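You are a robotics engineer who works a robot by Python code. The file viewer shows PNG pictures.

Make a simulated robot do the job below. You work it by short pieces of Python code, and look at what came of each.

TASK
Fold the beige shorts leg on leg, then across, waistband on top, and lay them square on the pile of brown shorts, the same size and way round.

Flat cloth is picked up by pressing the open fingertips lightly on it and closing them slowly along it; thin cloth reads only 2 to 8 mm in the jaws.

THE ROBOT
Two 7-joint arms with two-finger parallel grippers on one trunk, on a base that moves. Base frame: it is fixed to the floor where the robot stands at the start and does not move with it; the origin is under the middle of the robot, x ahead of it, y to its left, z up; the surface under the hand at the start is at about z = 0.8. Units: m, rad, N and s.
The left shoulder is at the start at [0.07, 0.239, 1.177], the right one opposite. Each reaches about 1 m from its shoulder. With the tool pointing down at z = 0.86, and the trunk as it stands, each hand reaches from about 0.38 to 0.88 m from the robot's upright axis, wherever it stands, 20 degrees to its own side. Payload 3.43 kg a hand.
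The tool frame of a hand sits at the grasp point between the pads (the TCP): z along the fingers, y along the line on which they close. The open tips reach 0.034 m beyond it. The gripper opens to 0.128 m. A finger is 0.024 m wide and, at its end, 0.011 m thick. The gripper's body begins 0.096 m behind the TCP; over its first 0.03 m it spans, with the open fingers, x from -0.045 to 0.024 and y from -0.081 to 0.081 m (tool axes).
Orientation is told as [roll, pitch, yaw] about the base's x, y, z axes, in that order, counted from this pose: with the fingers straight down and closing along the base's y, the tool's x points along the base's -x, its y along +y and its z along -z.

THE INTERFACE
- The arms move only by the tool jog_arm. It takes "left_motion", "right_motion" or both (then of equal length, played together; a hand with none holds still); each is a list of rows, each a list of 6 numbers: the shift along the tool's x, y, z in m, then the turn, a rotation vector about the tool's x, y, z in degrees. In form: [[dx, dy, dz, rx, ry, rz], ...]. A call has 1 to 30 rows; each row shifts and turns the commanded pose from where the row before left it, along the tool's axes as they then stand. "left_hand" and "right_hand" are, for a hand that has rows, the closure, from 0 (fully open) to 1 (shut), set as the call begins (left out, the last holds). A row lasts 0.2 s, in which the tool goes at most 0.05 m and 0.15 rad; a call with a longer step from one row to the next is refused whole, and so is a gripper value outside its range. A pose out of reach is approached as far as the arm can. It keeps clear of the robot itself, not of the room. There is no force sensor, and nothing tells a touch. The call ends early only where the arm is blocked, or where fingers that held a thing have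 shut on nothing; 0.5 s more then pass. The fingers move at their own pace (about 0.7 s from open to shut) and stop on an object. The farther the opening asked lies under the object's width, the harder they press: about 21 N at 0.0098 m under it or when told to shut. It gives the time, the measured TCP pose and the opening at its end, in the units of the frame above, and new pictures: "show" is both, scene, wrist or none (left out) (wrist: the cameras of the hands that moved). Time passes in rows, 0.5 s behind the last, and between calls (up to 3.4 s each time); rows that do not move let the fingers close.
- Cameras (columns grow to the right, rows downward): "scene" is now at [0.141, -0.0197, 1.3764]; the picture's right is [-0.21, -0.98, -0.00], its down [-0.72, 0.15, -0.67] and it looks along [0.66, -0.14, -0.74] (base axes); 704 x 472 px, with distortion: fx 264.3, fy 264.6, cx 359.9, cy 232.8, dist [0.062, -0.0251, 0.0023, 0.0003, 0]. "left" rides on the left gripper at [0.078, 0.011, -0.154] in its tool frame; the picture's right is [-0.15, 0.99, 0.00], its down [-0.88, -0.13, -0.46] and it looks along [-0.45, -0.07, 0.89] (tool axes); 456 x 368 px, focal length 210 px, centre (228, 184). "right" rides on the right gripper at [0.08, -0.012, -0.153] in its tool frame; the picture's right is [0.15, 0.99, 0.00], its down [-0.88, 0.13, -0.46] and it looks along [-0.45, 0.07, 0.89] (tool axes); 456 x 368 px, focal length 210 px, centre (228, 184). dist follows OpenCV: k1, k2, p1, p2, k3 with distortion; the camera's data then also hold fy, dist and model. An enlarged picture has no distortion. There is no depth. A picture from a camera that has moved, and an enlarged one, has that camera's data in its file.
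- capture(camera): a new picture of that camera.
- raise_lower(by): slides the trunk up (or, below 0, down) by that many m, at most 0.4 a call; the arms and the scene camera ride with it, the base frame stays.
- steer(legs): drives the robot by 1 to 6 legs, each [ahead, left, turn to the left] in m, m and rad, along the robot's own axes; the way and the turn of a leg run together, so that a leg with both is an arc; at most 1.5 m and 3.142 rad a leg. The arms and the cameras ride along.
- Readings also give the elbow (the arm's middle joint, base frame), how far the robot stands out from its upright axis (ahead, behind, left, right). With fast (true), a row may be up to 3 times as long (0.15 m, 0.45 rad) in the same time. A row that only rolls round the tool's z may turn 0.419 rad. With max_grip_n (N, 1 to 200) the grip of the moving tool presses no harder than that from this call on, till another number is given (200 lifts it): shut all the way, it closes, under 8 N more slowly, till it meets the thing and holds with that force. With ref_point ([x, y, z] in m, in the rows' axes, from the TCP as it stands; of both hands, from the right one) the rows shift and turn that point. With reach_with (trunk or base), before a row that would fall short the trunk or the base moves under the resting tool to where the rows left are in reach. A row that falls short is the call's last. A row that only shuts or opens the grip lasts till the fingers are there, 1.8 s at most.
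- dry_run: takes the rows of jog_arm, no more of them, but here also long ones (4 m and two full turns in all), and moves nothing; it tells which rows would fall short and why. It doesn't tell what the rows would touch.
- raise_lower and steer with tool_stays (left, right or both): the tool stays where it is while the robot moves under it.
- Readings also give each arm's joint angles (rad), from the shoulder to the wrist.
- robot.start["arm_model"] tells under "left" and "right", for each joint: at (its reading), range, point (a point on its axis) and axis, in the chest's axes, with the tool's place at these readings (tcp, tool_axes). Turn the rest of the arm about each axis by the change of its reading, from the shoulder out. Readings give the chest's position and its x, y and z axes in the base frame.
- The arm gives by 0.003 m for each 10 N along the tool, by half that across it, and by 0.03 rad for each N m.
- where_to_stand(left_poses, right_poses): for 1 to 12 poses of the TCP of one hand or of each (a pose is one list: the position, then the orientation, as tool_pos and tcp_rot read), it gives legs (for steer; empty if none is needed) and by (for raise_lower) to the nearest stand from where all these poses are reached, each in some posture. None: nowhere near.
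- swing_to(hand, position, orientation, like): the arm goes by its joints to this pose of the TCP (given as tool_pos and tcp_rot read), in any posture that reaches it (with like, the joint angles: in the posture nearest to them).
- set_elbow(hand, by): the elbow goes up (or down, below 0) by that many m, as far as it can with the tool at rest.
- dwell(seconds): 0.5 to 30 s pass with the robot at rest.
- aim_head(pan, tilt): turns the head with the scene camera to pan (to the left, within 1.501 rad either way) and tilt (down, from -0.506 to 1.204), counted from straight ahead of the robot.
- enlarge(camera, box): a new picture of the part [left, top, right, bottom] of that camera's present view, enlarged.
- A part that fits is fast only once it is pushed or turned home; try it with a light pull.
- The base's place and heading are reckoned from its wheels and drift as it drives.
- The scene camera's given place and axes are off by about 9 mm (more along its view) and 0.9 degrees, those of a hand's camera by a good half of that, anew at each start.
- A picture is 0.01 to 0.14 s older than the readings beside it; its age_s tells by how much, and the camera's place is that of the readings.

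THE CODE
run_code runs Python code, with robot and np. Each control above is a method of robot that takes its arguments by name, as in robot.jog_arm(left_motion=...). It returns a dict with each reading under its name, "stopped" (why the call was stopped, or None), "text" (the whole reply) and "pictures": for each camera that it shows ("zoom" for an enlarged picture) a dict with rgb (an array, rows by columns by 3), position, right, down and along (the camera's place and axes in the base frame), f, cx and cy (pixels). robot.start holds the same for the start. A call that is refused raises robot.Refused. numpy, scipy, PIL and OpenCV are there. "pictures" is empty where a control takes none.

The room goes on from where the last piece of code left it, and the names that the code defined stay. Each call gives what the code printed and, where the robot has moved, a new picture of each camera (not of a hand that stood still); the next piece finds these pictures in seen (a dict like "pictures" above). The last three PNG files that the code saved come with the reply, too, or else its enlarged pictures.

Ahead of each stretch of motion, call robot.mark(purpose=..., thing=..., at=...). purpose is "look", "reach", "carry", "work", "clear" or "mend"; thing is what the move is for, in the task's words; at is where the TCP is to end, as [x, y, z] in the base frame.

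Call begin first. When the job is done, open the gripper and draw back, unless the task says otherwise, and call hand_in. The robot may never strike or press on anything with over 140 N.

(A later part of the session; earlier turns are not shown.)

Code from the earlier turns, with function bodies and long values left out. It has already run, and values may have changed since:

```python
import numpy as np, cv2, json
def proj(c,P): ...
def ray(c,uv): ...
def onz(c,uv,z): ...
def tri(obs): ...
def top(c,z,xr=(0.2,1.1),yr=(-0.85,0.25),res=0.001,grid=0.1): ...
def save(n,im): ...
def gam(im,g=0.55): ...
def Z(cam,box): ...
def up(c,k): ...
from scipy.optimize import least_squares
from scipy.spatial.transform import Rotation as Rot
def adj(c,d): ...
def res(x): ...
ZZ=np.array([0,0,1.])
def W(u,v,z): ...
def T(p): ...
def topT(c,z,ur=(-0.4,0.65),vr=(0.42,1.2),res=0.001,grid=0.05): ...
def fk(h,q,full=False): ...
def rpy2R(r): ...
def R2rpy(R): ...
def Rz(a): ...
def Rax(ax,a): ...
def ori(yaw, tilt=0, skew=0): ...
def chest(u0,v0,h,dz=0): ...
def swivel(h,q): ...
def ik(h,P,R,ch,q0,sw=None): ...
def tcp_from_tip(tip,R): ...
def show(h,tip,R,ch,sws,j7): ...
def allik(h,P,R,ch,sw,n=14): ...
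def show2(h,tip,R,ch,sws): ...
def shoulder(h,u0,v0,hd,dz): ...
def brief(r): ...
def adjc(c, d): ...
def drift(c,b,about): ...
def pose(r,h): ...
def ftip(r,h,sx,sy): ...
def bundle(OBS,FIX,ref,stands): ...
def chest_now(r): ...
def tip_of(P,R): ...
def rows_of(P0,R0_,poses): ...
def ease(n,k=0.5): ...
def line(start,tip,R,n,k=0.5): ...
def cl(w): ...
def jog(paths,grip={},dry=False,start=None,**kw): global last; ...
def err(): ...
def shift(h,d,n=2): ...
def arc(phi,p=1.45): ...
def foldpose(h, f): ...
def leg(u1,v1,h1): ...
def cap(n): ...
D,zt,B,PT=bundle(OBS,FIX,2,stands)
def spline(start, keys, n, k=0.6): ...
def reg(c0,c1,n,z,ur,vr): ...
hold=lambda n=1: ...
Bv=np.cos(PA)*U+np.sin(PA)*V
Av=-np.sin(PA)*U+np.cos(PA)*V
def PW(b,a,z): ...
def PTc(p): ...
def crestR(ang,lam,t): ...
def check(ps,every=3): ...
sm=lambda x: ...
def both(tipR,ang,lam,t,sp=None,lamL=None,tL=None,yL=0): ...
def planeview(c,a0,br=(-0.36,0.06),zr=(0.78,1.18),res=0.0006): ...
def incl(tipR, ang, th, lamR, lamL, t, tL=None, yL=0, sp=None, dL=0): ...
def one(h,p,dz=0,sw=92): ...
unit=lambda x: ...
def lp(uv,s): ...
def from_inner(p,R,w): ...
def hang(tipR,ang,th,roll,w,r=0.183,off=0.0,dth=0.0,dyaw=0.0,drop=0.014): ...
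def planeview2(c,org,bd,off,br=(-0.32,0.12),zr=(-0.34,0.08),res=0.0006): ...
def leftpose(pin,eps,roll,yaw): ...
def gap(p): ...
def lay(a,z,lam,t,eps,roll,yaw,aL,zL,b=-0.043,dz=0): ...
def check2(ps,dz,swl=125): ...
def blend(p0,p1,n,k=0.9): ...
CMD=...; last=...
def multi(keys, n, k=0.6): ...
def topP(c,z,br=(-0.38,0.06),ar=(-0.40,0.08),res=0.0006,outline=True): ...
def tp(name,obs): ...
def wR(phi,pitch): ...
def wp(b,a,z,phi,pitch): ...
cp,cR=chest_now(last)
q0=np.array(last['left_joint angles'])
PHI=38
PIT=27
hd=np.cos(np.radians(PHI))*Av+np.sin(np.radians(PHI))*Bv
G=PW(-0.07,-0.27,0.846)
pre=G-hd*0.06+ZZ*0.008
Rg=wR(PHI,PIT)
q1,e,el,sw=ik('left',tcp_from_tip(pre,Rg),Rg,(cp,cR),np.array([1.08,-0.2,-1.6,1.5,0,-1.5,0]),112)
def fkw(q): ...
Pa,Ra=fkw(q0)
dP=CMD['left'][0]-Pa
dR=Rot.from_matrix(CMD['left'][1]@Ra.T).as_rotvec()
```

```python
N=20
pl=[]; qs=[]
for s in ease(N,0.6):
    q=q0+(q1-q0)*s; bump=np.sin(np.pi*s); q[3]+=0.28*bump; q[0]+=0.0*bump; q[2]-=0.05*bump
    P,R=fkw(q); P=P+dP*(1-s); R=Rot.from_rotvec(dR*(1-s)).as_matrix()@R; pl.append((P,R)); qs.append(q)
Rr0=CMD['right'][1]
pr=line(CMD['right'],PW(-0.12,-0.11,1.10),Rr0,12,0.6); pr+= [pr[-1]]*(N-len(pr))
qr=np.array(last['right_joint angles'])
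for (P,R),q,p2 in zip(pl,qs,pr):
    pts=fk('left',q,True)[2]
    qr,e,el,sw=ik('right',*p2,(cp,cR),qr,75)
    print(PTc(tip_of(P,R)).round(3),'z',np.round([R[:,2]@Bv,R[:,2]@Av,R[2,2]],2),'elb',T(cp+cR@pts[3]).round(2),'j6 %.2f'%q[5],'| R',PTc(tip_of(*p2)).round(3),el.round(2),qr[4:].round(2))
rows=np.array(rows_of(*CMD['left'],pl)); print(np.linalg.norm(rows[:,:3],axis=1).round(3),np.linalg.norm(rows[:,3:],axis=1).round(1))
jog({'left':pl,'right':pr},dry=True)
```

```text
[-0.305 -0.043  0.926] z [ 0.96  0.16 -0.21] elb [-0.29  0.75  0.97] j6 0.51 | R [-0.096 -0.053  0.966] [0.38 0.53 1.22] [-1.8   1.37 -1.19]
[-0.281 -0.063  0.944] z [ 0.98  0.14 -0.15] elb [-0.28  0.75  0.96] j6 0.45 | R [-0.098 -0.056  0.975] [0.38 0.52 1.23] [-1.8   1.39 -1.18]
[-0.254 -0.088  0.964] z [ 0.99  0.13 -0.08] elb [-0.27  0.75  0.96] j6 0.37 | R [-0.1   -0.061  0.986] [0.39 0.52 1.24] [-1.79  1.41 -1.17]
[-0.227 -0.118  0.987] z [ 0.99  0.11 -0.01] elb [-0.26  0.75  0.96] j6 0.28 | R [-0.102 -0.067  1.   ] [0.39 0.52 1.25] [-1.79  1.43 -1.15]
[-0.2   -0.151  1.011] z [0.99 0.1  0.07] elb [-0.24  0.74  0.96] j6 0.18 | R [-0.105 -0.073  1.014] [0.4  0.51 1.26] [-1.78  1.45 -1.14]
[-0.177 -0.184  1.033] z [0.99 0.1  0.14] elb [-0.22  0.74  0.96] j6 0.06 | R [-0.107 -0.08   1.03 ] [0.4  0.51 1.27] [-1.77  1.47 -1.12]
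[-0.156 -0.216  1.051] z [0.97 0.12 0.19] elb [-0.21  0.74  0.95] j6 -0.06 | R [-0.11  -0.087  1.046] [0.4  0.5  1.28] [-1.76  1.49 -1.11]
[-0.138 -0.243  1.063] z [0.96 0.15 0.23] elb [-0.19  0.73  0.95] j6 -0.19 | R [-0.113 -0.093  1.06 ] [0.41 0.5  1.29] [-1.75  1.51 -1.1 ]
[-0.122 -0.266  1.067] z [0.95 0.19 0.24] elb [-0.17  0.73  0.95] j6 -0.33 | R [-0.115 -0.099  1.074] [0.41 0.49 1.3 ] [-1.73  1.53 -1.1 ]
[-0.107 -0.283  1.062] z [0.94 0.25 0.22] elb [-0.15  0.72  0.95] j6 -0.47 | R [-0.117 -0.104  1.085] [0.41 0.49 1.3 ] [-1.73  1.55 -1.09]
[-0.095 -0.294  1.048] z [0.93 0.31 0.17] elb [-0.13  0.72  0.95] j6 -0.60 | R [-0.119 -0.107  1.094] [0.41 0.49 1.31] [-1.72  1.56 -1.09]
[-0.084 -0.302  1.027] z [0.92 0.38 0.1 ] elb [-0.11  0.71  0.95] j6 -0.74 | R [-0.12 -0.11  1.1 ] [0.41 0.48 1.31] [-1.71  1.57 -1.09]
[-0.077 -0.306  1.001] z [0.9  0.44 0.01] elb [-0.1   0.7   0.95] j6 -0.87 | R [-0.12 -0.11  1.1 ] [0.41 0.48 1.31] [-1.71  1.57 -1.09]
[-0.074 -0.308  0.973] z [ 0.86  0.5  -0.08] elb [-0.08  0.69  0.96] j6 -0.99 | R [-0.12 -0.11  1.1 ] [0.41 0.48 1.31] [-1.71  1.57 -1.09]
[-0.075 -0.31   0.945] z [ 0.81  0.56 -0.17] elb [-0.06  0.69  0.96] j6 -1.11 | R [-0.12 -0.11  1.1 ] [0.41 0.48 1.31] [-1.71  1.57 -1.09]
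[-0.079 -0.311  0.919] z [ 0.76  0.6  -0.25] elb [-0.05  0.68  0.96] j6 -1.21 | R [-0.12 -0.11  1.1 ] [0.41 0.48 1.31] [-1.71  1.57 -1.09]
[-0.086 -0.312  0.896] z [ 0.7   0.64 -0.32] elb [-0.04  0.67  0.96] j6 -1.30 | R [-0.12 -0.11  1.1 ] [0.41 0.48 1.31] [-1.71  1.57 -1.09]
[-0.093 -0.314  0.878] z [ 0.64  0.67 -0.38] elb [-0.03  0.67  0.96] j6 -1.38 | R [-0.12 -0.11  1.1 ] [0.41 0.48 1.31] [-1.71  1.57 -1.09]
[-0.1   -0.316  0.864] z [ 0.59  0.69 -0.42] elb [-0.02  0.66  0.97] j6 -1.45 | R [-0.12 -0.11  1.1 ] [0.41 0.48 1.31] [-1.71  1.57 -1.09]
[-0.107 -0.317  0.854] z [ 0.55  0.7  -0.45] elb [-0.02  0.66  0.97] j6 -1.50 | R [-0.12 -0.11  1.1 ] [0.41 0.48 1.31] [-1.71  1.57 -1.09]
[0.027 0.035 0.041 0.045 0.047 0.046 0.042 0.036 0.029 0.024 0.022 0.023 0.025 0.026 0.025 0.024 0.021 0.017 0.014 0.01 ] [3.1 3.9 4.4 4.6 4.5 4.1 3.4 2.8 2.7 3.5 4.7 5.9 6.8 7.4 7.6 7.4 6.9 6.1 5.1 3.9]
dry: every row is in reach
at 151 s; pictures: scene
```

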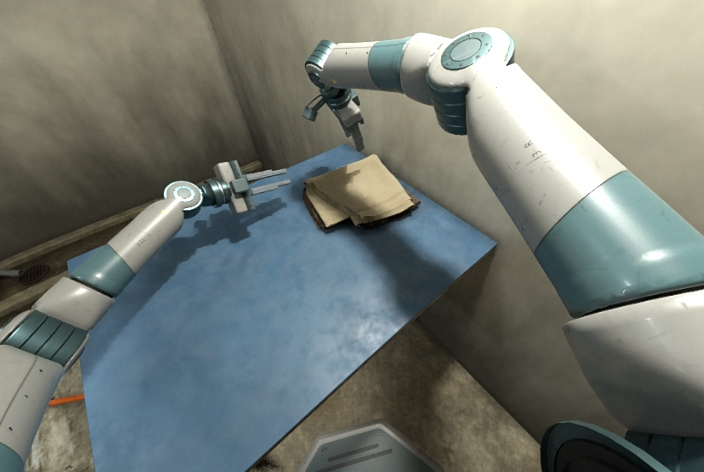

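```python
from scipy.interpolate import PchipInterpolator
des=PchipInterpolator([0,0.3,0.55,0.8,1],np.array([(-0.326,-0.028,0.913),(-0.26,-0.16,0.935),(-0.19,-0.275,0.93),(-0.13,-0.32,0.885),PTc(pre)]))
ss=np.linspace(0.05,0.95,14)
def qpath(x,s): return q0+(q1-q0)*s+x[:7]*np.sin(np.pi*s)+x[7:]*np.sin(2*np.pi*s)
def res(x):
    r=[]
    for s in ss:
        q=qpath(x,s); P,R=fkw(q); r+=list((PTc(tip_of(P,R))-des(s))*np.array([30,50,120]))
        r.append((swivel('left',q)-(119.5-7*s))*0.5)
        r.append(3*(R[2,0]-(-0.59*(1-s))))
    return np.r_[r,x*1.5]
x=least_squares(res,np.zeros(14)).x; print(x.round(2))
N=19; pl=[]; qs=[]
for s in ease(N,0.6):
    q=qpath(x,s); P,R=fkw(q); P=P+dP*(1-s); R=Rot.from_rotvec(dR*(1-s)).as_matrix()@R; pl.append((P,R)); qs.append(q)
pr=line(CMD['right'],PW(-0.12,-0.11,1.10),Rr0,10,0.6); pr+= [pr[-1]]*(N-len(pr))
for (P,R),q,p2 in zip(pl,qs,pr):
    pts=fk('left',q,True)[2]
    body=[PTc(P+R@np.array([xx,yy,-0.11])) for xx in (-0.045,0.024) for yy in (-0.081,0.081)]
    lo=min(body,key=lambda p:p[2]); cam=PTc(P+R@np.array([0.09,0.011,-0.154]))
    print(PTc(tip_of(P,R)).round(3),'z',np.round([R[:,2]@Bv,R[:,2]@Av,R[2,2]],2),'elb',T(cp+cR@pts[3]).round(2),q[4:].round(2),'low',lo.round(2),'cam',cam.round(2),'| R',PTc(tip_of(*p2)).round(2))
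rows=np.array(rows_of(*CMD['left'],pl)); print(np.linalg.norm(rows[:,:3],axis=1).round(3),np.linalg.norm(rows[:,3:],axis=1).round(1))
jog({'left':pl,'right':pr},dry=True)
```

```text
[-0.18  0.21 -0.04  0.34 -0.07  0.11 -0.28 -0.02  0.01  0.08 -0.06  0.07  0.06  0.04]
[-0.319 -0.039  0.915] z [ 0.96  0.16 -0.23] elb [-0.3   0.75  0.96] [-1.23  0.53  1.25] low [-0.47 -0.09  0.87] cam [-0.52  0.01  0.91] | R [-0.1  -0.05  0.97]
[-0.312 -0.053  0.919] z [ 0.97  0.16 -0.19] elb [-0.3   0.74  0.96] [-1.18  0.48  1.19] low [-0.46 -0.1   0.87] cam [-0.51 -0.    0.91] | R [-0.1  -0.06  0.98]
[-0.303 -0.07   0.922] z [ 0.98  0.15 -0.14] elb [-0.3   0.74  0.95] [-1.13  0.43  1.1 ] low [-0.45 -0.12  0.86] cam [-0.5  -0.02  0.91] | R [-0.1  -0.06  0.99]
[-0.293 -0.09   0.926] z [ 0.98  0.15 -0.09] elb [-0.3   0.73  0.94] [-1.06  0.36  1.  ] low [-0.44 -0.13  0.86] cam [-0.49 -0.04  0.9 ] | R [-0.1  -0.07  1.01]
[-0.281 -0.114  0.93 ] z [ 0.99  0.16 -0.03] elb [-0.3   0.73  0.93] [-1.    0.27  0.89] low [-0.42 -0.16  0.85] cam [-0.48 -0.06  0.9 ] | R [-0.11 -0.08  1.03]
[-0.266 -0.142  0.933] z [0.99 0.17 0.01] elb [-0.3   0.72  0.93] [-0.93  0.16  0.77] low [-0.4  -0.18  0.85] cam [-0.47 -0.09  0.9 ] | R [-0.11 -0.09  1.05]
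[-0.248 -0.173  0.935] z [0.98 0.19 0.05] elb [-0.29  0.72  0.92] [-0.87  0.04  0.64] low [-0.38 -0.21  0.84] cam [-0.45 -0.12  0.9 ] | R [-0.11 -0.1   1.07]
[-0.229 -0.207  0.935] z [0.97 0.22 0.08] elb [-0.28  0.71  0.91] [-0.81 -0.11  0.5 ] low [-0.36 -0.24  0.84] cam [-0.43 -0.16  0.9 ] | R [-0.12 -0.1   1.08]
[-0.21  -0.24   0.933] z [0.96 0.25 0.08] elb [-0.27  0.71  0.91] [-0.75 -0.27  0.37] low [-0.34 -0.28  0.84] cam [-0.41 -0.2   0.9 ] | R [-0.12 -0.11  1.09]
[-0.191 -0.27   0.929] z [0.95 0.3  0.07] elb [-0.24  0.71  0.91] [-0.69 -0.45  0.25] low [-0.32 -0.31  0.83] cam [-0.4  -0.24  0.9 ] | R [-0.12 -0.11  1.1 ]
[-0.173 -0.294  0.921] z [0.93 0.35 0.03] elb [-0.22  0.71  0.91] [-0.63 -0.62  0.15] low [-0.31 -0.34  0.83] cam [-0.38 -0.28  0.91] | R [-0.12 -0.11  1.1 ]
[-0.157 -0.308  0.911] z [ 0.91  0.42 -0.02] elb [-0.19  0.7   0.91] [-0.56 -0.79  0.07] low [-0.29 -0.36  0.83] cam [-0.37 -0.3   0.91] | R [-0.12 -0.11  1.1 ]
[-0.143 -0.315  0.899] z [ 0.87  0.48 -0.09] elb [-0.15  0.7   0.92] [-0.48 -0.94  0.  ] low [-0.28 -0.38  0.83] cam [-0.35 -0.33  0.91] | R [-0.12 -0.11  1.1 ]
[-0.13  -0.317  0.887] z [ 0.83  0.54 -0.17] elb [-0.12  0.69  0.92] [-0.39 -1.08 -0.04] low [-0.27 -0.39  0.83] cam [-0.34 -0.34  0.92] | R [-0.12 -0.11  1.1 ]
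[-0.121 -0.316  0.876] z [ 0.77  0.59 -0.24] elb [-0.09  0.69  0.93] [-0.3  -1.19 -0.07] low [-0.26 -0.4   0.83] cam [-0.32 -0.36  0.92] | R [-0.12 -0.11  1.1 ]
[-0.114 -0.314  0.867] z [ 0.71  0.64 -0.31] elb [-0.07  0.68  0.94] [-0.22 -1.29 -0.09] low [-0.25 -0.41  0.83] cam [-0.31 -0.37  0.93] | R [-0.12 -0.11  1.1 ]
[-0.11  -0.314  0.861] z [ 0.65  0.67 -0.37] elb [-0.05  0.67  0.95] [-0.14 -1.38 -0.1 ] low [-0.24 -0.42  0.84] cam [-0.29 -0.37  0.94] | R [-0.12 -0.11  1.1 ]
[-0.108 -0.315  0.857] z [ 0.59  0.69 -0.42] elb [-0.03  0.66  0.96] [-0.08 -1.45 -0.11] low [-0.23 -0.43  0.84] cam [-0.28 -0.38  0.94] | R [-0.12 -0.11  1.1 ]
[-0.107 -0.317  0.854] z [ 0.55  0.7  -0.45] elb [-0.02  0.66  0.97] [-0.04 -1.5  -0.12] low [-0.23 -0.43  0.85] cam [-0.28 -0.39  0.95] | R [-0.12 -0.11  1.1 ]
[0.012 0.016 0.019 0.023 0.027 0.032 0.036 0.04  0.04  0.037 0.032 0.025 0.021 0.017 0.014 0.011 0.008 0.005 0.004] [2.3 2.9 3.3 3.6 3.8 3.8 3.8 3.7 3.7 4.  4.6 5.3 5.9 6.3 6.2 5.9 5.2 4.3 3.3]
dry: every row is in reach
at 151 s; pictures: scene
```

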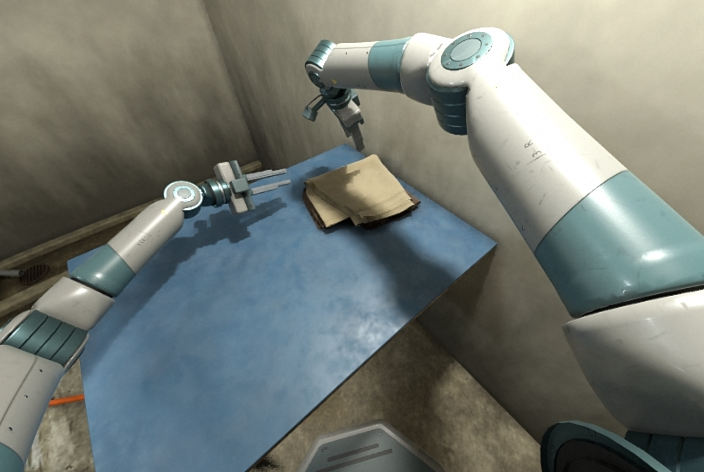

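```python
des=PchipInterpolator([0,0.3,0.55,0.8,1],np.array([(-0.326,-0.028,0.913),(-0.26,-0.16,0.96),(-0.19,-0.275,0.962),(-0.13,-0.32,0.905),PTc(pre)]))
def res(x):
    r=[]
    for s in ss:
        q=qpath(x,s); P,R=fkw(q); r+=list((PTc(tip_of(P,R))-des(s))*np.array([30,50,120]))
        r.append((swivel('left',q)-(119.5-7*s))*0.5)
        r.append(3*(R[2,0]-(-0.59*(1-s))))
    return np.r_[r,x*1.5]
x=least_squares(res,np.zeros(14)).x
N=19; pl=[]; qs=[]
for s in ease(N,0.6):
    q=qpath(x,s); P,R=fkw(q); P=P+dP*(1-s); R=Rot.from_rotvec(dR*(1-s)).as_matrix()@R; pl.append((P,R)); qs.append(q)
mz=[];me=[]
for (P,R),q in zip(pl,qs):
    mz.append(min((P+R@np.array([xx,yy,-0.11]))[2] for xx in (-0.045,0.024) for yy in (-0.081,0.081))); me.append((cp+cR@fk('left',q,True)[2][3])[2])
print(np.round(mz,2),np.round(me,2)); print([tuple(PTc(tip_of(*p)).round(2)) for p in pl[-7:]])
if jog({'left':pl,'right':pr},dry=True) and min(mz)>0.84 and min(me)>0.92:
    robot.mark(purpose='reach',thing='waistband of the beige shorts',at=[float(v) for v in pl[-1][0]])
    jog({'left':pl,'right':pr},{'left':0.04,'right':0.10}); brief(last)
    cl_=cap('left'); cr_=cap('right')
    save('b.png',np.hstack([gam(up(cl_,2),0.7),gam(up(cr_,2),0.7)]))
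    cs=Z('scene',[295,145,430,240]); save('a.png',gam(cs['rgb'],0.7))
```

```text
[0.87 0.87 0.87 0.87 0.87 0.87 0.87 0.86 0.86 0.86 0.86 0.85 0.85 0.84 0.84 0.84 0.84 0.84 0.85] [0.96 0.96 0.95 0.95 0.94 0.93 0.93 0.92 0.91 0.91 0.91 0.92 0.92 0.93 0.94 0.95 0.95 0.96 0.97]
[(np.float64(-0.14), np.float64(-0.32), np.float64(0.92)), (np.float64(-0.13), np.float64(-0.32), np.float64(0.91)), (np.float64(-0.12), np.float64(-0.32), np.float64(0.89)), (np.float64(-0.11), np.float64(-0.31), np.float64(0.88)), (np.float64(-0.11), np.float64(-0.31), np.float64(0.87)), (np.float64(-0.11), np.float64(-0.32), np.float64(0.86)), (np.float64(-0.11), np.float64(-0.32), np.float64(0.85))]
dry: every row is in reach
at 151 s; pictures: scene
```

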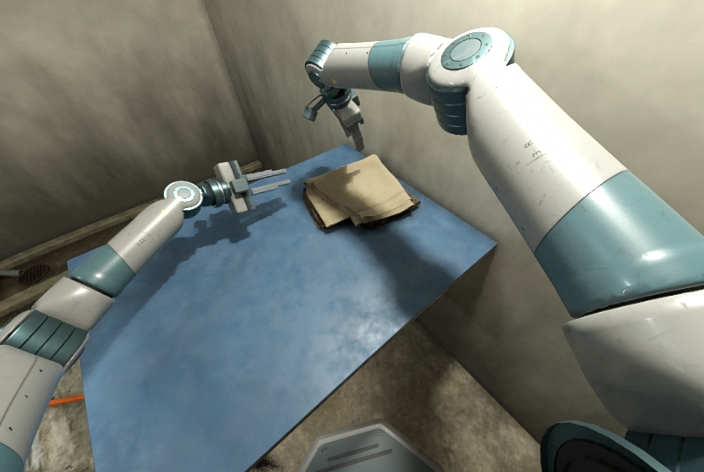

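```python
des=PchipInterpolator([0,0.3,0.55,0.8,1],np.array([(-0.326,-0.028,0.913),(-0.255,-0.15,0.955),(-0.185,-0.27,0.96),(-0.13,-0.32,0.905),PTc(pre)]))
def res(x):
    r=[]
    for s in ss:
        q=qpath(x,s); P,R=fkw(q); r+=list((PTc(tip_of(P,R))-des(s))*np.array([30,50,120]))
        r.append(((cp+cR@fk('left',q,True)[2][3])[2]-0.96)*150)
        r.append(3*(R[2,0]-(-0.59*(1-s))))
    return np.r_[r,x*1.5]
x=least_squares(res,np.zeros(14)).x
N=19; pl=[]; qs=[]
for s in ease(N,0.6):
    q=qpath(x,s); P,R=fkw(q); P=P+dP*(1-s); R=Rot.from_rotvec(dR*(1-s)).as_matrix()@R; pl.append((P,R)); qs.append(q)
mz=[];me=[]
for (P,R),q in zip(pl,qs):
    mz.append(min((P+R@np.array([xx,yy,-0.11]))[2] for xx in (-0.045,0.024) for yy in (-0.081,0.081))); me.append((cp+cR@fk('left',q,True)[2][3])[2])
print(np.round(mz,3),np.round(me,2)); print(np.array([PTc(tip_of(*p)).round(3) for p in pl]))
if jog({'left':pl,'right':pr},dry=True) and min(mz)>0.84 and min(me)>0.94:
    robot.mark(purpose='reach',thing='waistband of the beige shorts',at=[float(v) for v in pl[-1][0]])
    jog({'left':pl,'right':pr},{'left':0.04,'right':0.10}); brief(last)
    cl_=cap('left'); cr_=cap('right')
    save('b.png',np.hstack([gam(up(cl_,2),0.7),gam(up(cr_,2),0.7)]))
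    cs=Z('scene',[295,145,430,240]); save('a.png',gam(cs['rgb'],0.7))
```

```text
[0.874 0.873 0.871 0.87  0.869 0.869 0.869 0.87  0.872 0.872 0.871 0.868 0.863 0.857 0.852 0.849 0.847 0.847 0.847] [0.97 0.97 0.96 0.96 0.96 0.96 0.96 0.96 0.96 0.96 0.96 0.96 0.96 0.96 0.96 0.96 0.96 0.97 0.97]
[[-0.318 -0.037  0.918]
 [-0.308 -0.05   0.924]
 [-0.297 -0.065  0.931]
 [-0.285 -0.083  0.938]
 [-0.272 -0.105  0.944]
 [-0.258 -0.131  0.95 ]
 [-0.242 -0.163  0.956]
 [-0.225 -0.198  0.959]
 [-0.208 -0.233  0.96 ]
 [-0.191 -0.265  0.958]
 [-0.174 -0.291  0.951]
 [-0.158 -0.307  0.939]
 [-0.142 -0.315  0.924]
 [-0.128 -0.316  0.908]
 [-0.117 -0.315  0.892]
 [-0.11  -0.313  0.878]
 [-0.107 -0.313  0.867]
 [-0.106 -0.315  0.859]
 [-0.107 -0.317  0.854]]
dry: every row is in reach
stopped: None clock 157.7
  left tcpT [0.4128 0.6351 0.8689] tipT [0.4338 0.657  0.8535] rot [  63.1   -0.2 -149.2] grip 0.0404 elbT [-0.022  0.66   0.968] q [1.049, -0.124, -1.59, 1.637, -0.042, -1.501, -0.119]
  right tcpT [0.426 0.857 1.128] tipT [0.4405 0.8637 1.098 ] rot [  16.5  -23.1 -117.9] grip 0.1002 elbT [0.393 0.475 1.35 ] q [2.019, 0.208, -2.016, 1.1, -1.518, 1.436, -1.061]
  base uv [-0.0847  0.2035] h -27.07 out [0.88, 0.3, 0.3, 0.39] chest [0.2202, 0.0204, 1.1778]
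at 158 s; pictures: scene, right, left, b.png, a.png
```

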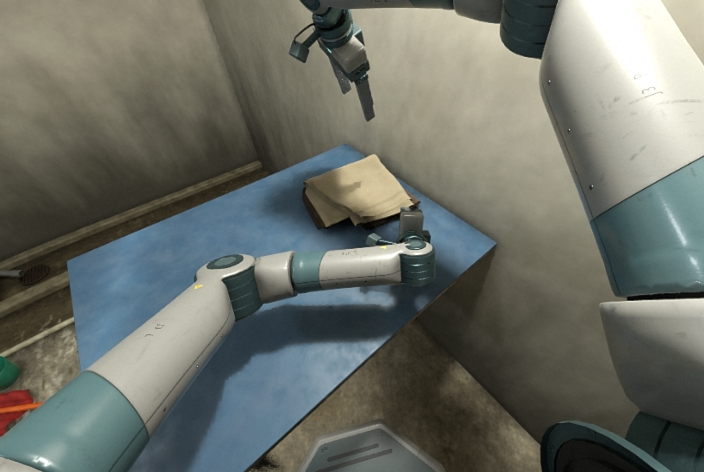

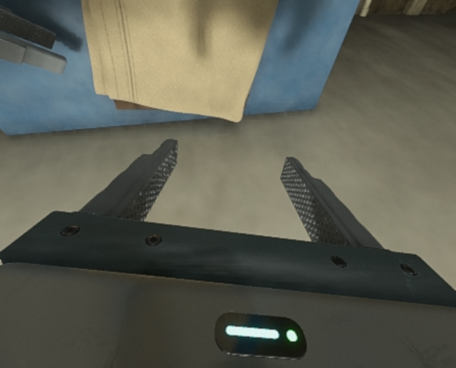

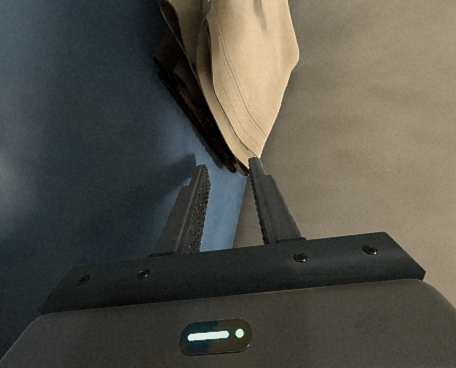

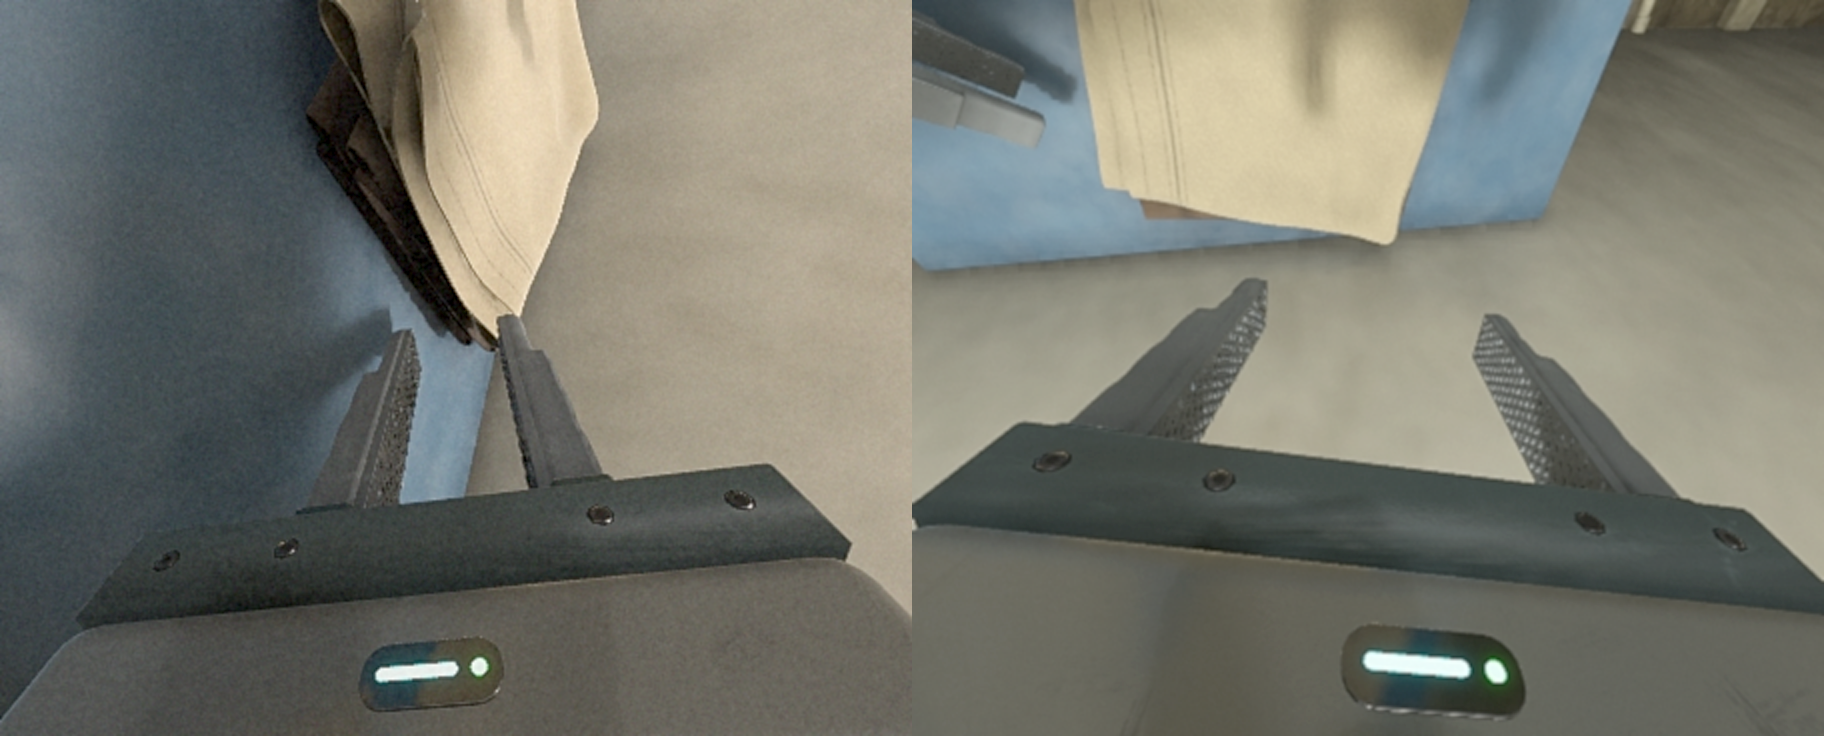

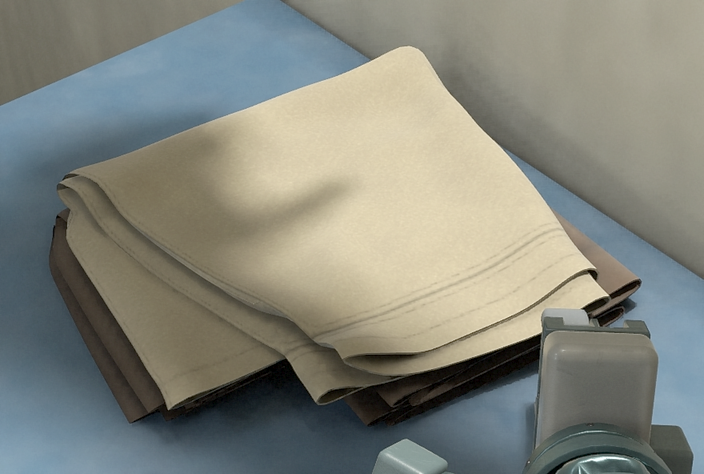

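```python
zl=Z('left',[150,40,290,190]); zr=Z('right',[40,0,180,120]); zs=Z('scene',[335,175,425,235])
k=2
save('a.png',cv2.resize(gam(zl['rgb'],0.55),None,fx=3,fy=3,interpolation=cv2.INTER_CUBIC))
save('b.png',cv2.resize(gam(zr['rgb'],0.8),None,fx=2,fy=2,interpolation=cv2.INTER_CUBIC))
save('c.png',cv2.resize(gam(zs['rgb'],0.55),None,fx=2,fy=2,interpolation=cv2.INTER_CUBIC))
```

```text
at 158 s; pictures: a.png, b.png, c.png
```

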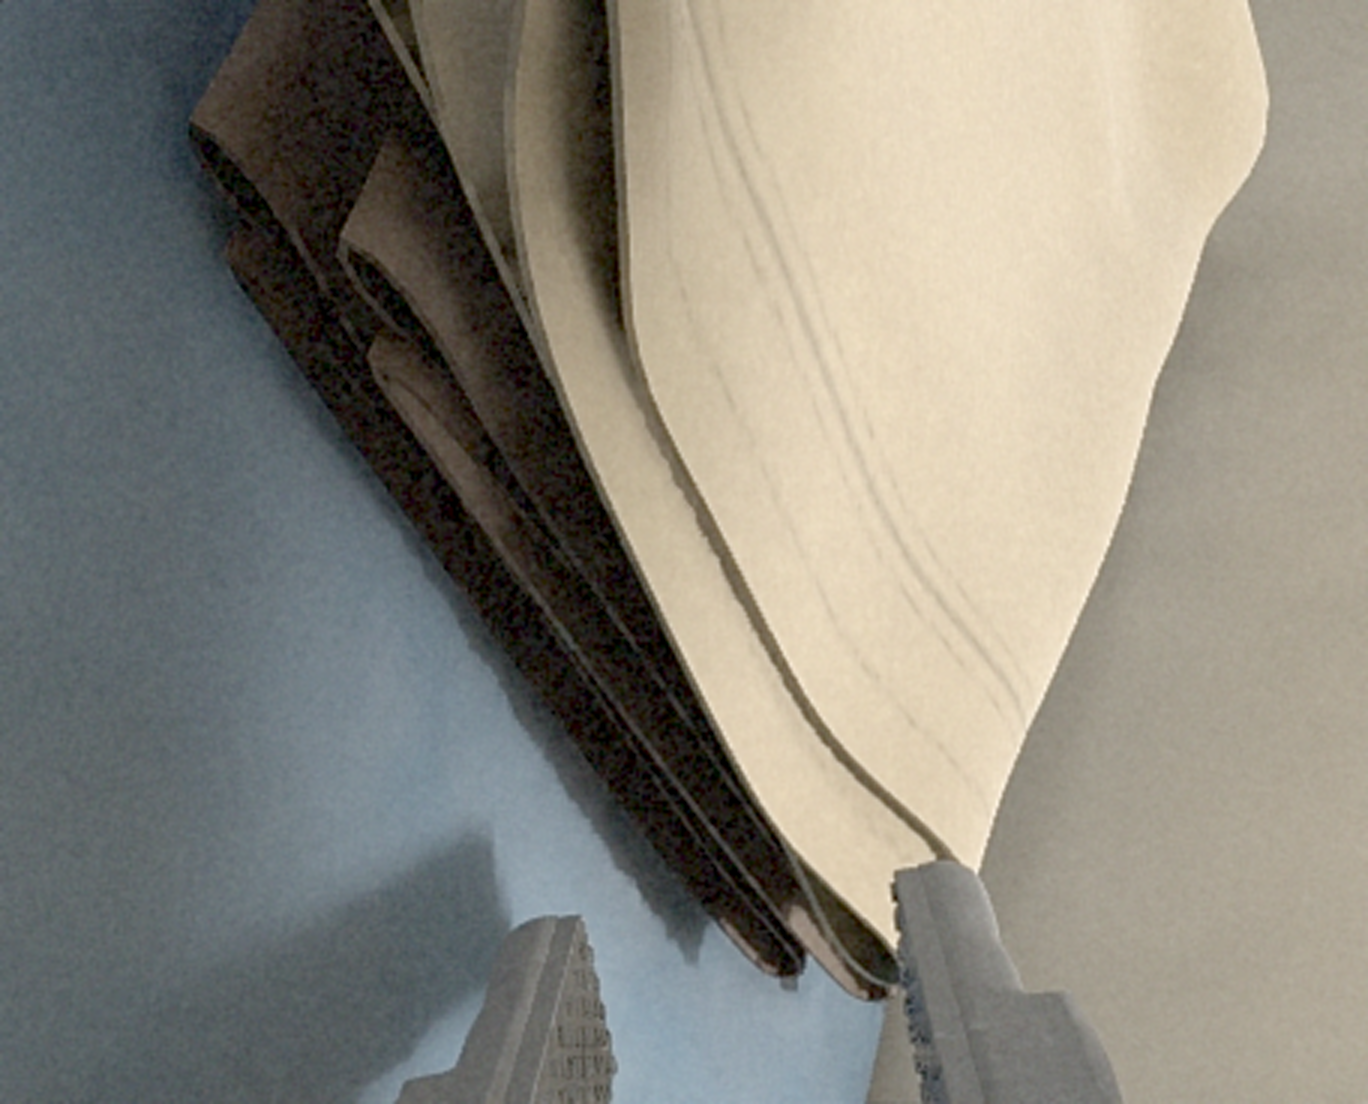

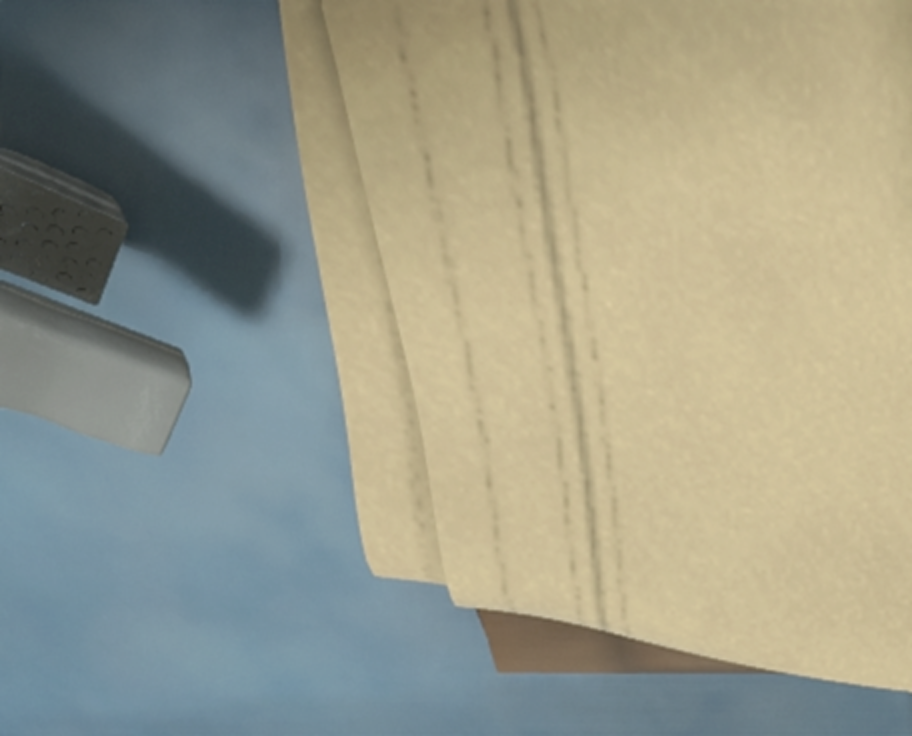

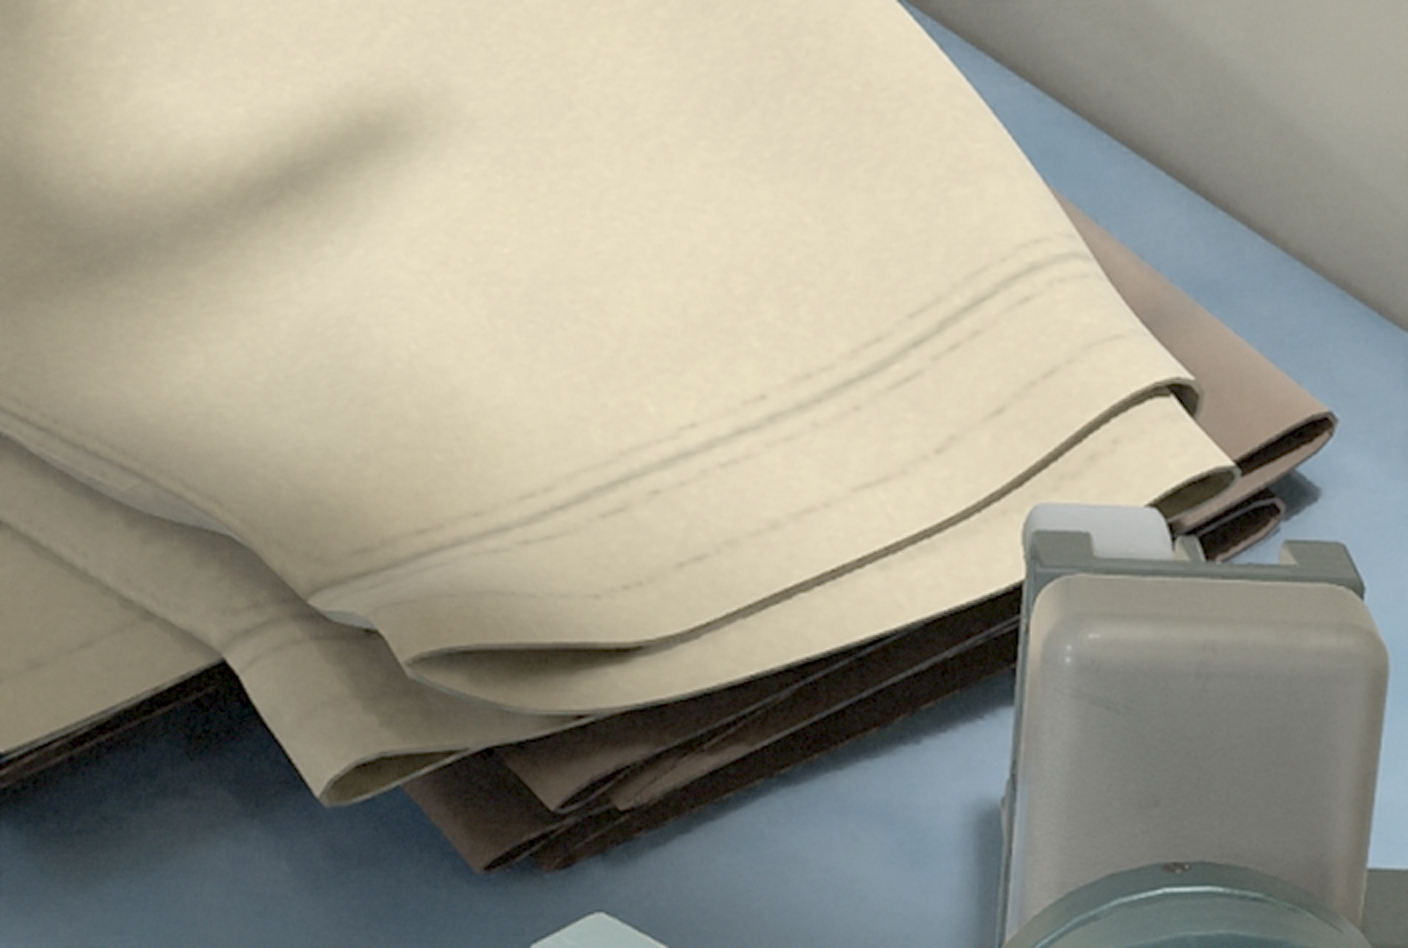

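```python
S=adjc(zs,D['s']); L=adjc(zl,D['l']); Rr=adjc(zr,D['r'])
P,R=pose(last,'left'); w=last['left_grip_width']
for nm,yy in (('low pad',-w/2),('up outer',w/2+0.011)):
    for xx in (0.012,-0.012):
        p=P+R@np.array([xx,yy,0.034]); print(nm,xx,PTc(p).round(3),'R',(proj(Rr,p)*2).round(0),'L',(proj(L,p)*3).round(0),'S',(proj(S,p)*2).round(0))
def curve3(c1,pts1,k1,c2,pts2,k2):
    pts2=np.array(pts2,float); tt=np.linspace(0,len(pts2)-1,400); d2=np.stack([np.interp(tt,np.arange(len(pts2)),pts2[:,i]) for i in (0,1)],1)/k2
    for uv in pts1:
        best=min(((tri([(c1,np.array(uv)/k1),(c2,u)])) for u in d2),key=lambda t:t[1][0])
        print('  ',uv,PTc(best[0]).round(4),float(best[1][0]))
innerR=[(279,0),(291,100),(307,200),(325,300),(342,400),(356,500),(364,550),(373,574)]
outerR=[(320,0),(343,100),(365,200),(391,300),(415,400),(433,500),(447,580),(455,604)]
print('inner'); curve3(L,[(555,380),(612,520),(680,660),(745,785),(795,860),(850,915),(890,955)],3,Rr,innerR,2)
print('inner low'); curve3(L,[(815,905),(835,955),(870,990)],3,Rr,innerR,2)
print('outer'); curve3(L,[(655,400),(715,525),(790,670),(850,755),(920,825)],3,Rr,outerR,2)
print('inner S'); curve3(S,[(700,692),(860,640),(1000,592),(1170,492),(1230,466)],2,Rr,innerR,2)
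p,e=tri([(S,np.array((1336,418))/2),(Rr,np.array((498,672))/2)]); print('brown NR',PTc(p),e)
p,e=tri([(S,np.array((1336,418))/2),(L,np.array((888,992))/3)]); print('brown NR',PTc(p),e)
p,e=tri([(S,np.array((555,810))/2),(L,np.array((340,245))/3)]); print('brown NL',PTc(p),e)
p,e=tri([(S,np.array((480,872))/2),(L,np.array((190,125))/3)]); print('brown NL low',PTc(p),e)
```

```text
low pad 0.012 [-0.124 -0.316  0.835] R [123. 223.] L [596. 918.] S [1019.  764.]
low pad -0.012 [-0.105 -0.33   0.836] R [ 91. 308.] L [ 629. 1074.] S [1150.  769.]
up outer 0.012 [-0.109 -0.297  0.881] R [191. 378.] L [978. 864.] S [1040.  493.]
up outer -0.012 [-0.09  -0.312  0.881] R [156. 460.] L [ 992. 1025.] S [1175.  499.]
inner
   (555, 380) [-0.1681 -0.2664  0.8375] 0.0
   (612, 520) [-0.149  -0.2708  0.8367] 0.0
   (680, 660) [-0.1251 -0.275   0.8365] 0.0
   (745, 785) [-0.0996 -0.2792  0.8368] 0.0
   (795, 860) [-0.0819 -0.2819  0.8389] 0.0001
   (850, 915) [-0.067  -0.2838  0.8438] 0.0
   (890, 955) [-0.0553 -0.2851  0.8475] 0.0
inner low
   (815, 905) [-0.0707 -0.2842  0.8388] 0.0
   (835, 955) [-0.0576 -0.2869  0.8383] 0.0
   (870, 990) [-0.0465 -0.288   0.8413] 0.0
outer
   (655, 400) [-0.1557 -0.2579  0.8424] 0.0001
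   (715, 525) [-0.1348 -0.2598  0.842 ] 0.0
   (790, 670) [-0.1046 -0.2615  0.8416] 0.0001
   (850, 755) [-0.0833 -0.2628  0.8443] 0.0001
   (920, 825) [-0.0635 -0.2639  0.8505] 0.0
inner S
   (700, 692) [-0.161  -0.2682  0.8363] 0.0001
   (860, 640) [-0.1281 -0.2746  0.8364] 0.0
   (1000, 592) [-0.0982 -0.2795  0.8364] 0.0
   (1170, 492) [-0.0615 -0.2843  0.8464] 0.0
   (1230, 466) [-0.0481 -0.286   0.8473] 0.0
brown NR [ 0.0027 -0.2678  0.8212] [np.float64(0.0013), np.float64(0.0013)]
brown NR [-0.0008 -0.2684  0.8236] [np.float64(0.0012), np.float64(0.0012)]
brown NL [-0.1927 -0.2682  0.8235] [np.float64(0.0009), np.float64(0.0009)]
brown NL low [-0.2041 -0.2598  0.8064] [np.float64(0.0008), np.float64(0.0008)]
at 158 s; pictures: none, as the robot has not moved
```

```python
PHI=36; PIT=22; Rg=wR(PHI,PIT); hd=np.cos(np.radians(PHI))*Av+np.sin(np.radians(PHI))*Bv; WO=0.035
def fromLC(b,a,z,R=Rg,w=WO): return PW(b,a,z)+R[:,1]*w/2-R[:,0]*0.012
ta=fromLC(-0.092,-0.296,0.828); tb=fromLC(-0.075,-0.2735,0.827)
p1=spline(CMD['left'],[(ta,Rg),(tb,Rg)],6,0.6)
tc=tb+ZZ*0.0085+hd*0.002; td=tb+ZZ*0.0115+hd*0.008; te=tb+ZZ*0.012+hd*0.013
pl=p1+[(tcp_from_tip(t,Rg),Rg) for t in (tb+ZZ*0.003,tc,td,te)]
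for P,R in pl:
    lc=P+R@np.array([0.012,-WO/2,0.034]); oc=P+R@np.array([0.012,-WO/2-0.011,0.034]); body=min((P+R@np.array([xx,-0.081,-0.096]))[2] for xx in (-0.045,0.024))
    print(PTc(lc).round(4),PTc(oc).round(4),round(body,3))
q=np.array(last['left_joint angles'])
for p in (pl[-1],(tcp_from_tip(te+Bv*0.042+Av*0.006,wR(PHI-8,PIT)),wR(PHI-8,PIT))):
    q,e,el,sw=ik('left',*p,(cp,cR),q,112); print(q.round(2),round(e,4),el.round(2))
jog({'left':pl},dry=True)
```

```text
[-0.1165 -0.3145  0.8359] [-0.1195 -0.3183  0.8261] 0.836
[-0.1086 -0.3098  0.8323] [-0.1114 -0.3135  0.8224] 0.829
[-0.0986 -0.3018  0.8291] [-0.1011 -0.3053  0.819 ] 0.822
[-0.0884 -0.2923  0.8277] [-0.0908 -0.2956  0.8175] 0.817
[-0.0801 -0.2812  0.8271] [-0.0825 -0.2846  0.8169] 0.817
[-0.075  -0.2735  0.827 ] [-0.0774 -0.2768  0.8168] 0.817
[-0.075  -0.2735  0.83  ] [-0.0774 -0.2768  0.8198] 0.82
[-0.0738 -0.2719  0.8355] [-0.0762 -0.2752  0.8253] 0.825
[-0.0703 -0.267   0.8385] [-0.0727 -0.2704  0.8283] 0.828
[-0.0674 -0.263   0.839 ] [-0.0698 -0.2663  0.8288] 0.829
[ 1.06 -0.23 -1.57  1.32 -0.12 -1.31 -0.1 ] 0.0 [0.01 0.64 0.98]
[ 1.07 -0.4  -1.57  1.02 -0.12 -1.31 -0.03] 0.0058 [0.06 0.58 1.  ]
dry: every row is in reach
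at 158 s; pictures: scene
```

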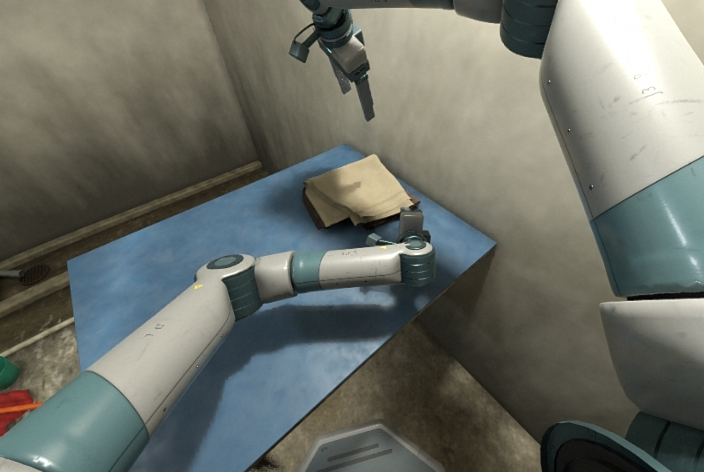

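```python
PHI=38; Rg=wR(PHI,PIT); hd=np.cos(np.radians(PHI))*Av+np.sin(np.radians(PHI))*Bv
ta=fromLC(-0.093,-0.296,0.828,Rg); tb=fromLC(-0.074,-0.2735,0.827,Rg)
p1=spline(CMD['left'],[(ta,Rg),(tb,Rg)],6,0.6)
tc=tb+ZZ*0.0085+hd*0.002; td=tb+ZZ*0.0115+hd*0.008; te=tb+ZZ*0.012+hd*0.013
pl=p1+[(tcp_from_tip(t,Rg),Rg) for t in (tb+ZZ*0.003,tc,td,te)]
robot.mark(purpose='reach',thing='waistband of the beige shorts',at=[float(v) for v in pl[-1][0]])
jog({'left':pl},{'left':WO}); brief(last); print(PTc(tip_of(*pose(last,'left'))),PTc(te))
zl=Z('left',[150,70,290,220]); zr=Z('right',[40,0,180,120]); zs=Z('scene',[295,145,430,240])
save('a.png',cv2.resize(gam(zl['rgb'],0.55),None,fx=2,fy=2,interpolation=cv2.INTER_CUBIC))
save('b.png',cv2.resize(gam(zr['rgb'],0.8),None,fx=2,fy=2,interpolation=cv2.INTER_CUBIC))
save('c.png',gam(zs['rgb'],0.65))
```

```text
stopped: None clock 160.2
  left tcpT [0.4708 0.6791 0.8674] tipT [0.4926 0.7019 0.8547] rot [  68.    -0.1 -149.1] grip 0.0354 elbT [0.005 0.645 0.982] q [1.077, -0.195, -1.593, 1.365, -0.103, -1.297, -0.084]
  right tcpT [0.4261 0.8572 1.1289] tipT [0.4407 0.8638 1.0989] rot [  16.5  -23.1 -117.9] grip 0.1002 elbT [0.392 0.476 1.35 ] q [2.019, 0.206, -2.016, 1.094, -1.518, 1.436, -1.065]
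  base uv [-0.0847  0.2035] h -27.07 out [0.88, 0.3, 0.31, 0.39] chest [0.2197, 0.0205, 1.178]
[-0.0542 -0.2655  0.8547] [-0.0525 -0.2655  0.8552]
at 160 s; pictures: scene, left, a.png, b.png, c.png
```

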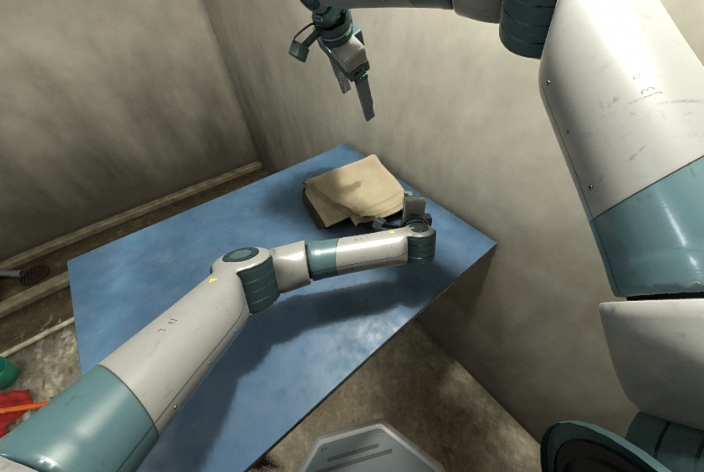

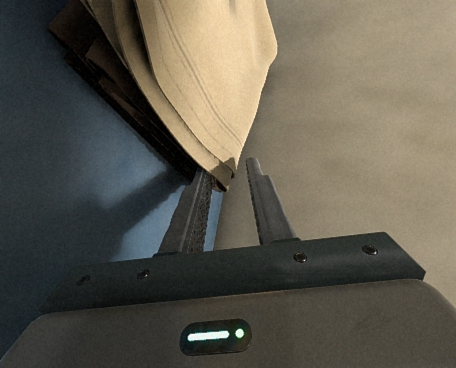

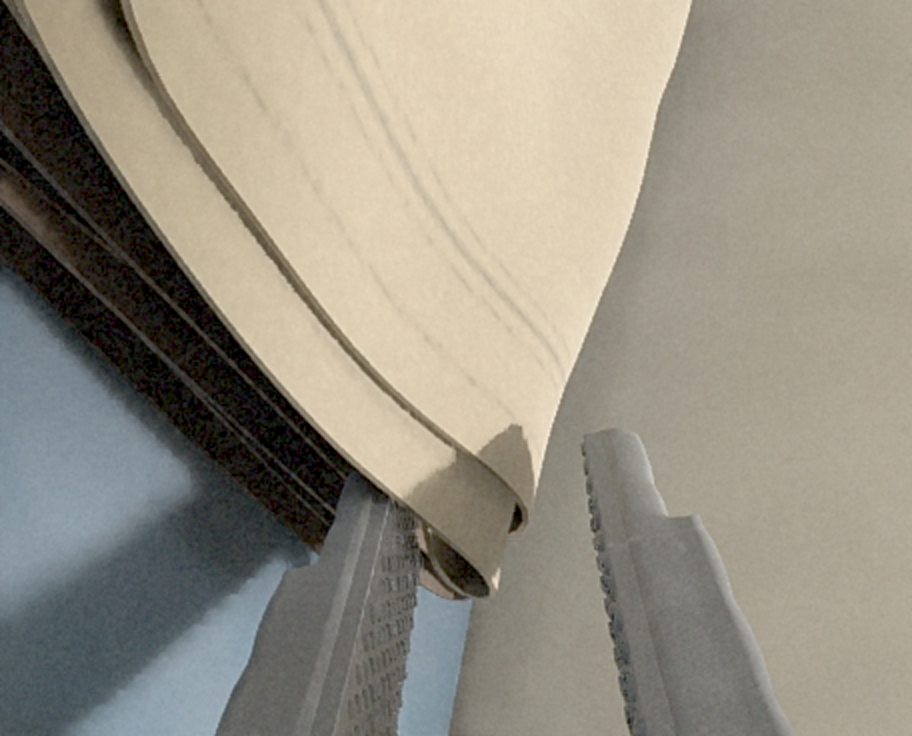

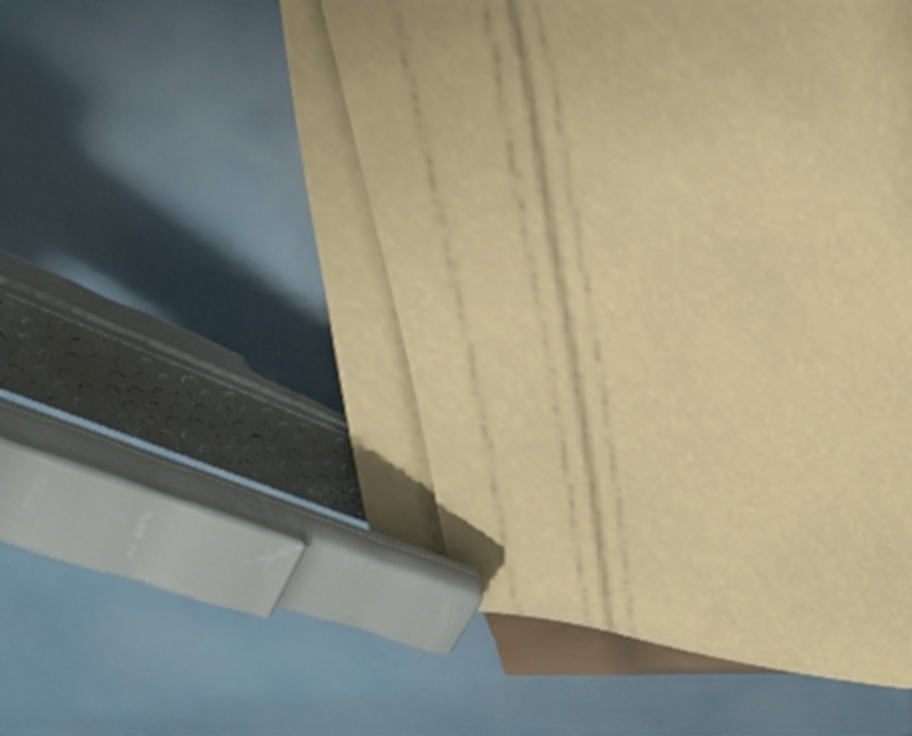

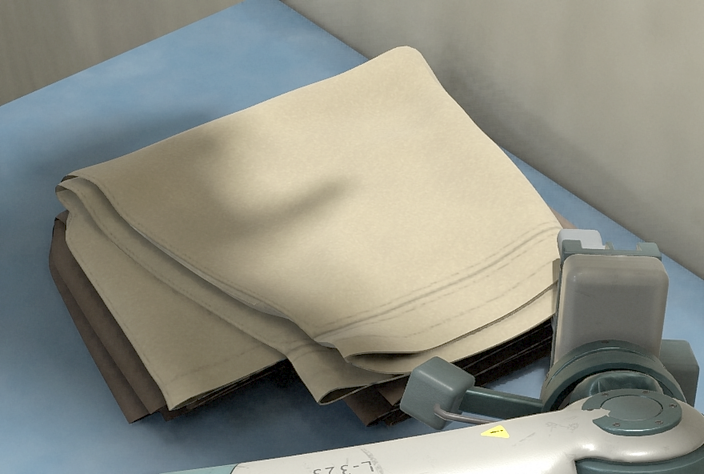

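```python
P,R=CMD['left']
pl=[(P-ZZ*0.002+Av*0.001,R),(P-ZZ*0.004+Av*0.002,R),(P-ZZ*0.004+Av*0.002,R)]
robot.mark(purpose='reach',thing='waistband of the beige shorts',at=[float(v) for v in pl[-1][0]])
jog({'left':pl},{'left':0.0}); print(last['stopped'],last['left_grip_width'],PTc(tip_of(*pose(last,'left'))))
zl=Z('left',[150,70,290,220]); zr=Z('right',[40,0,180,120]); zs=Z('scene',[295,145,430,240])
save('a.png',cv2.resize(gam(zl['rgb'],0.55),None,fx=2,fy=2,interpolation=cv2.INTER_CUBIC))
save('b.png',cv2.resize(gam(zr['rgb'],0.8),None,fx=2,fy=2,interpolation=cv2.INTER_CUBIC))
save('c.png',gam(zs['rgb'],0.65))
```

```text
None 0.0037 [-0.0541 -0.2618  0.8514]
at 161 s; pictures: scene, left, a.png, b.png, c.png
```

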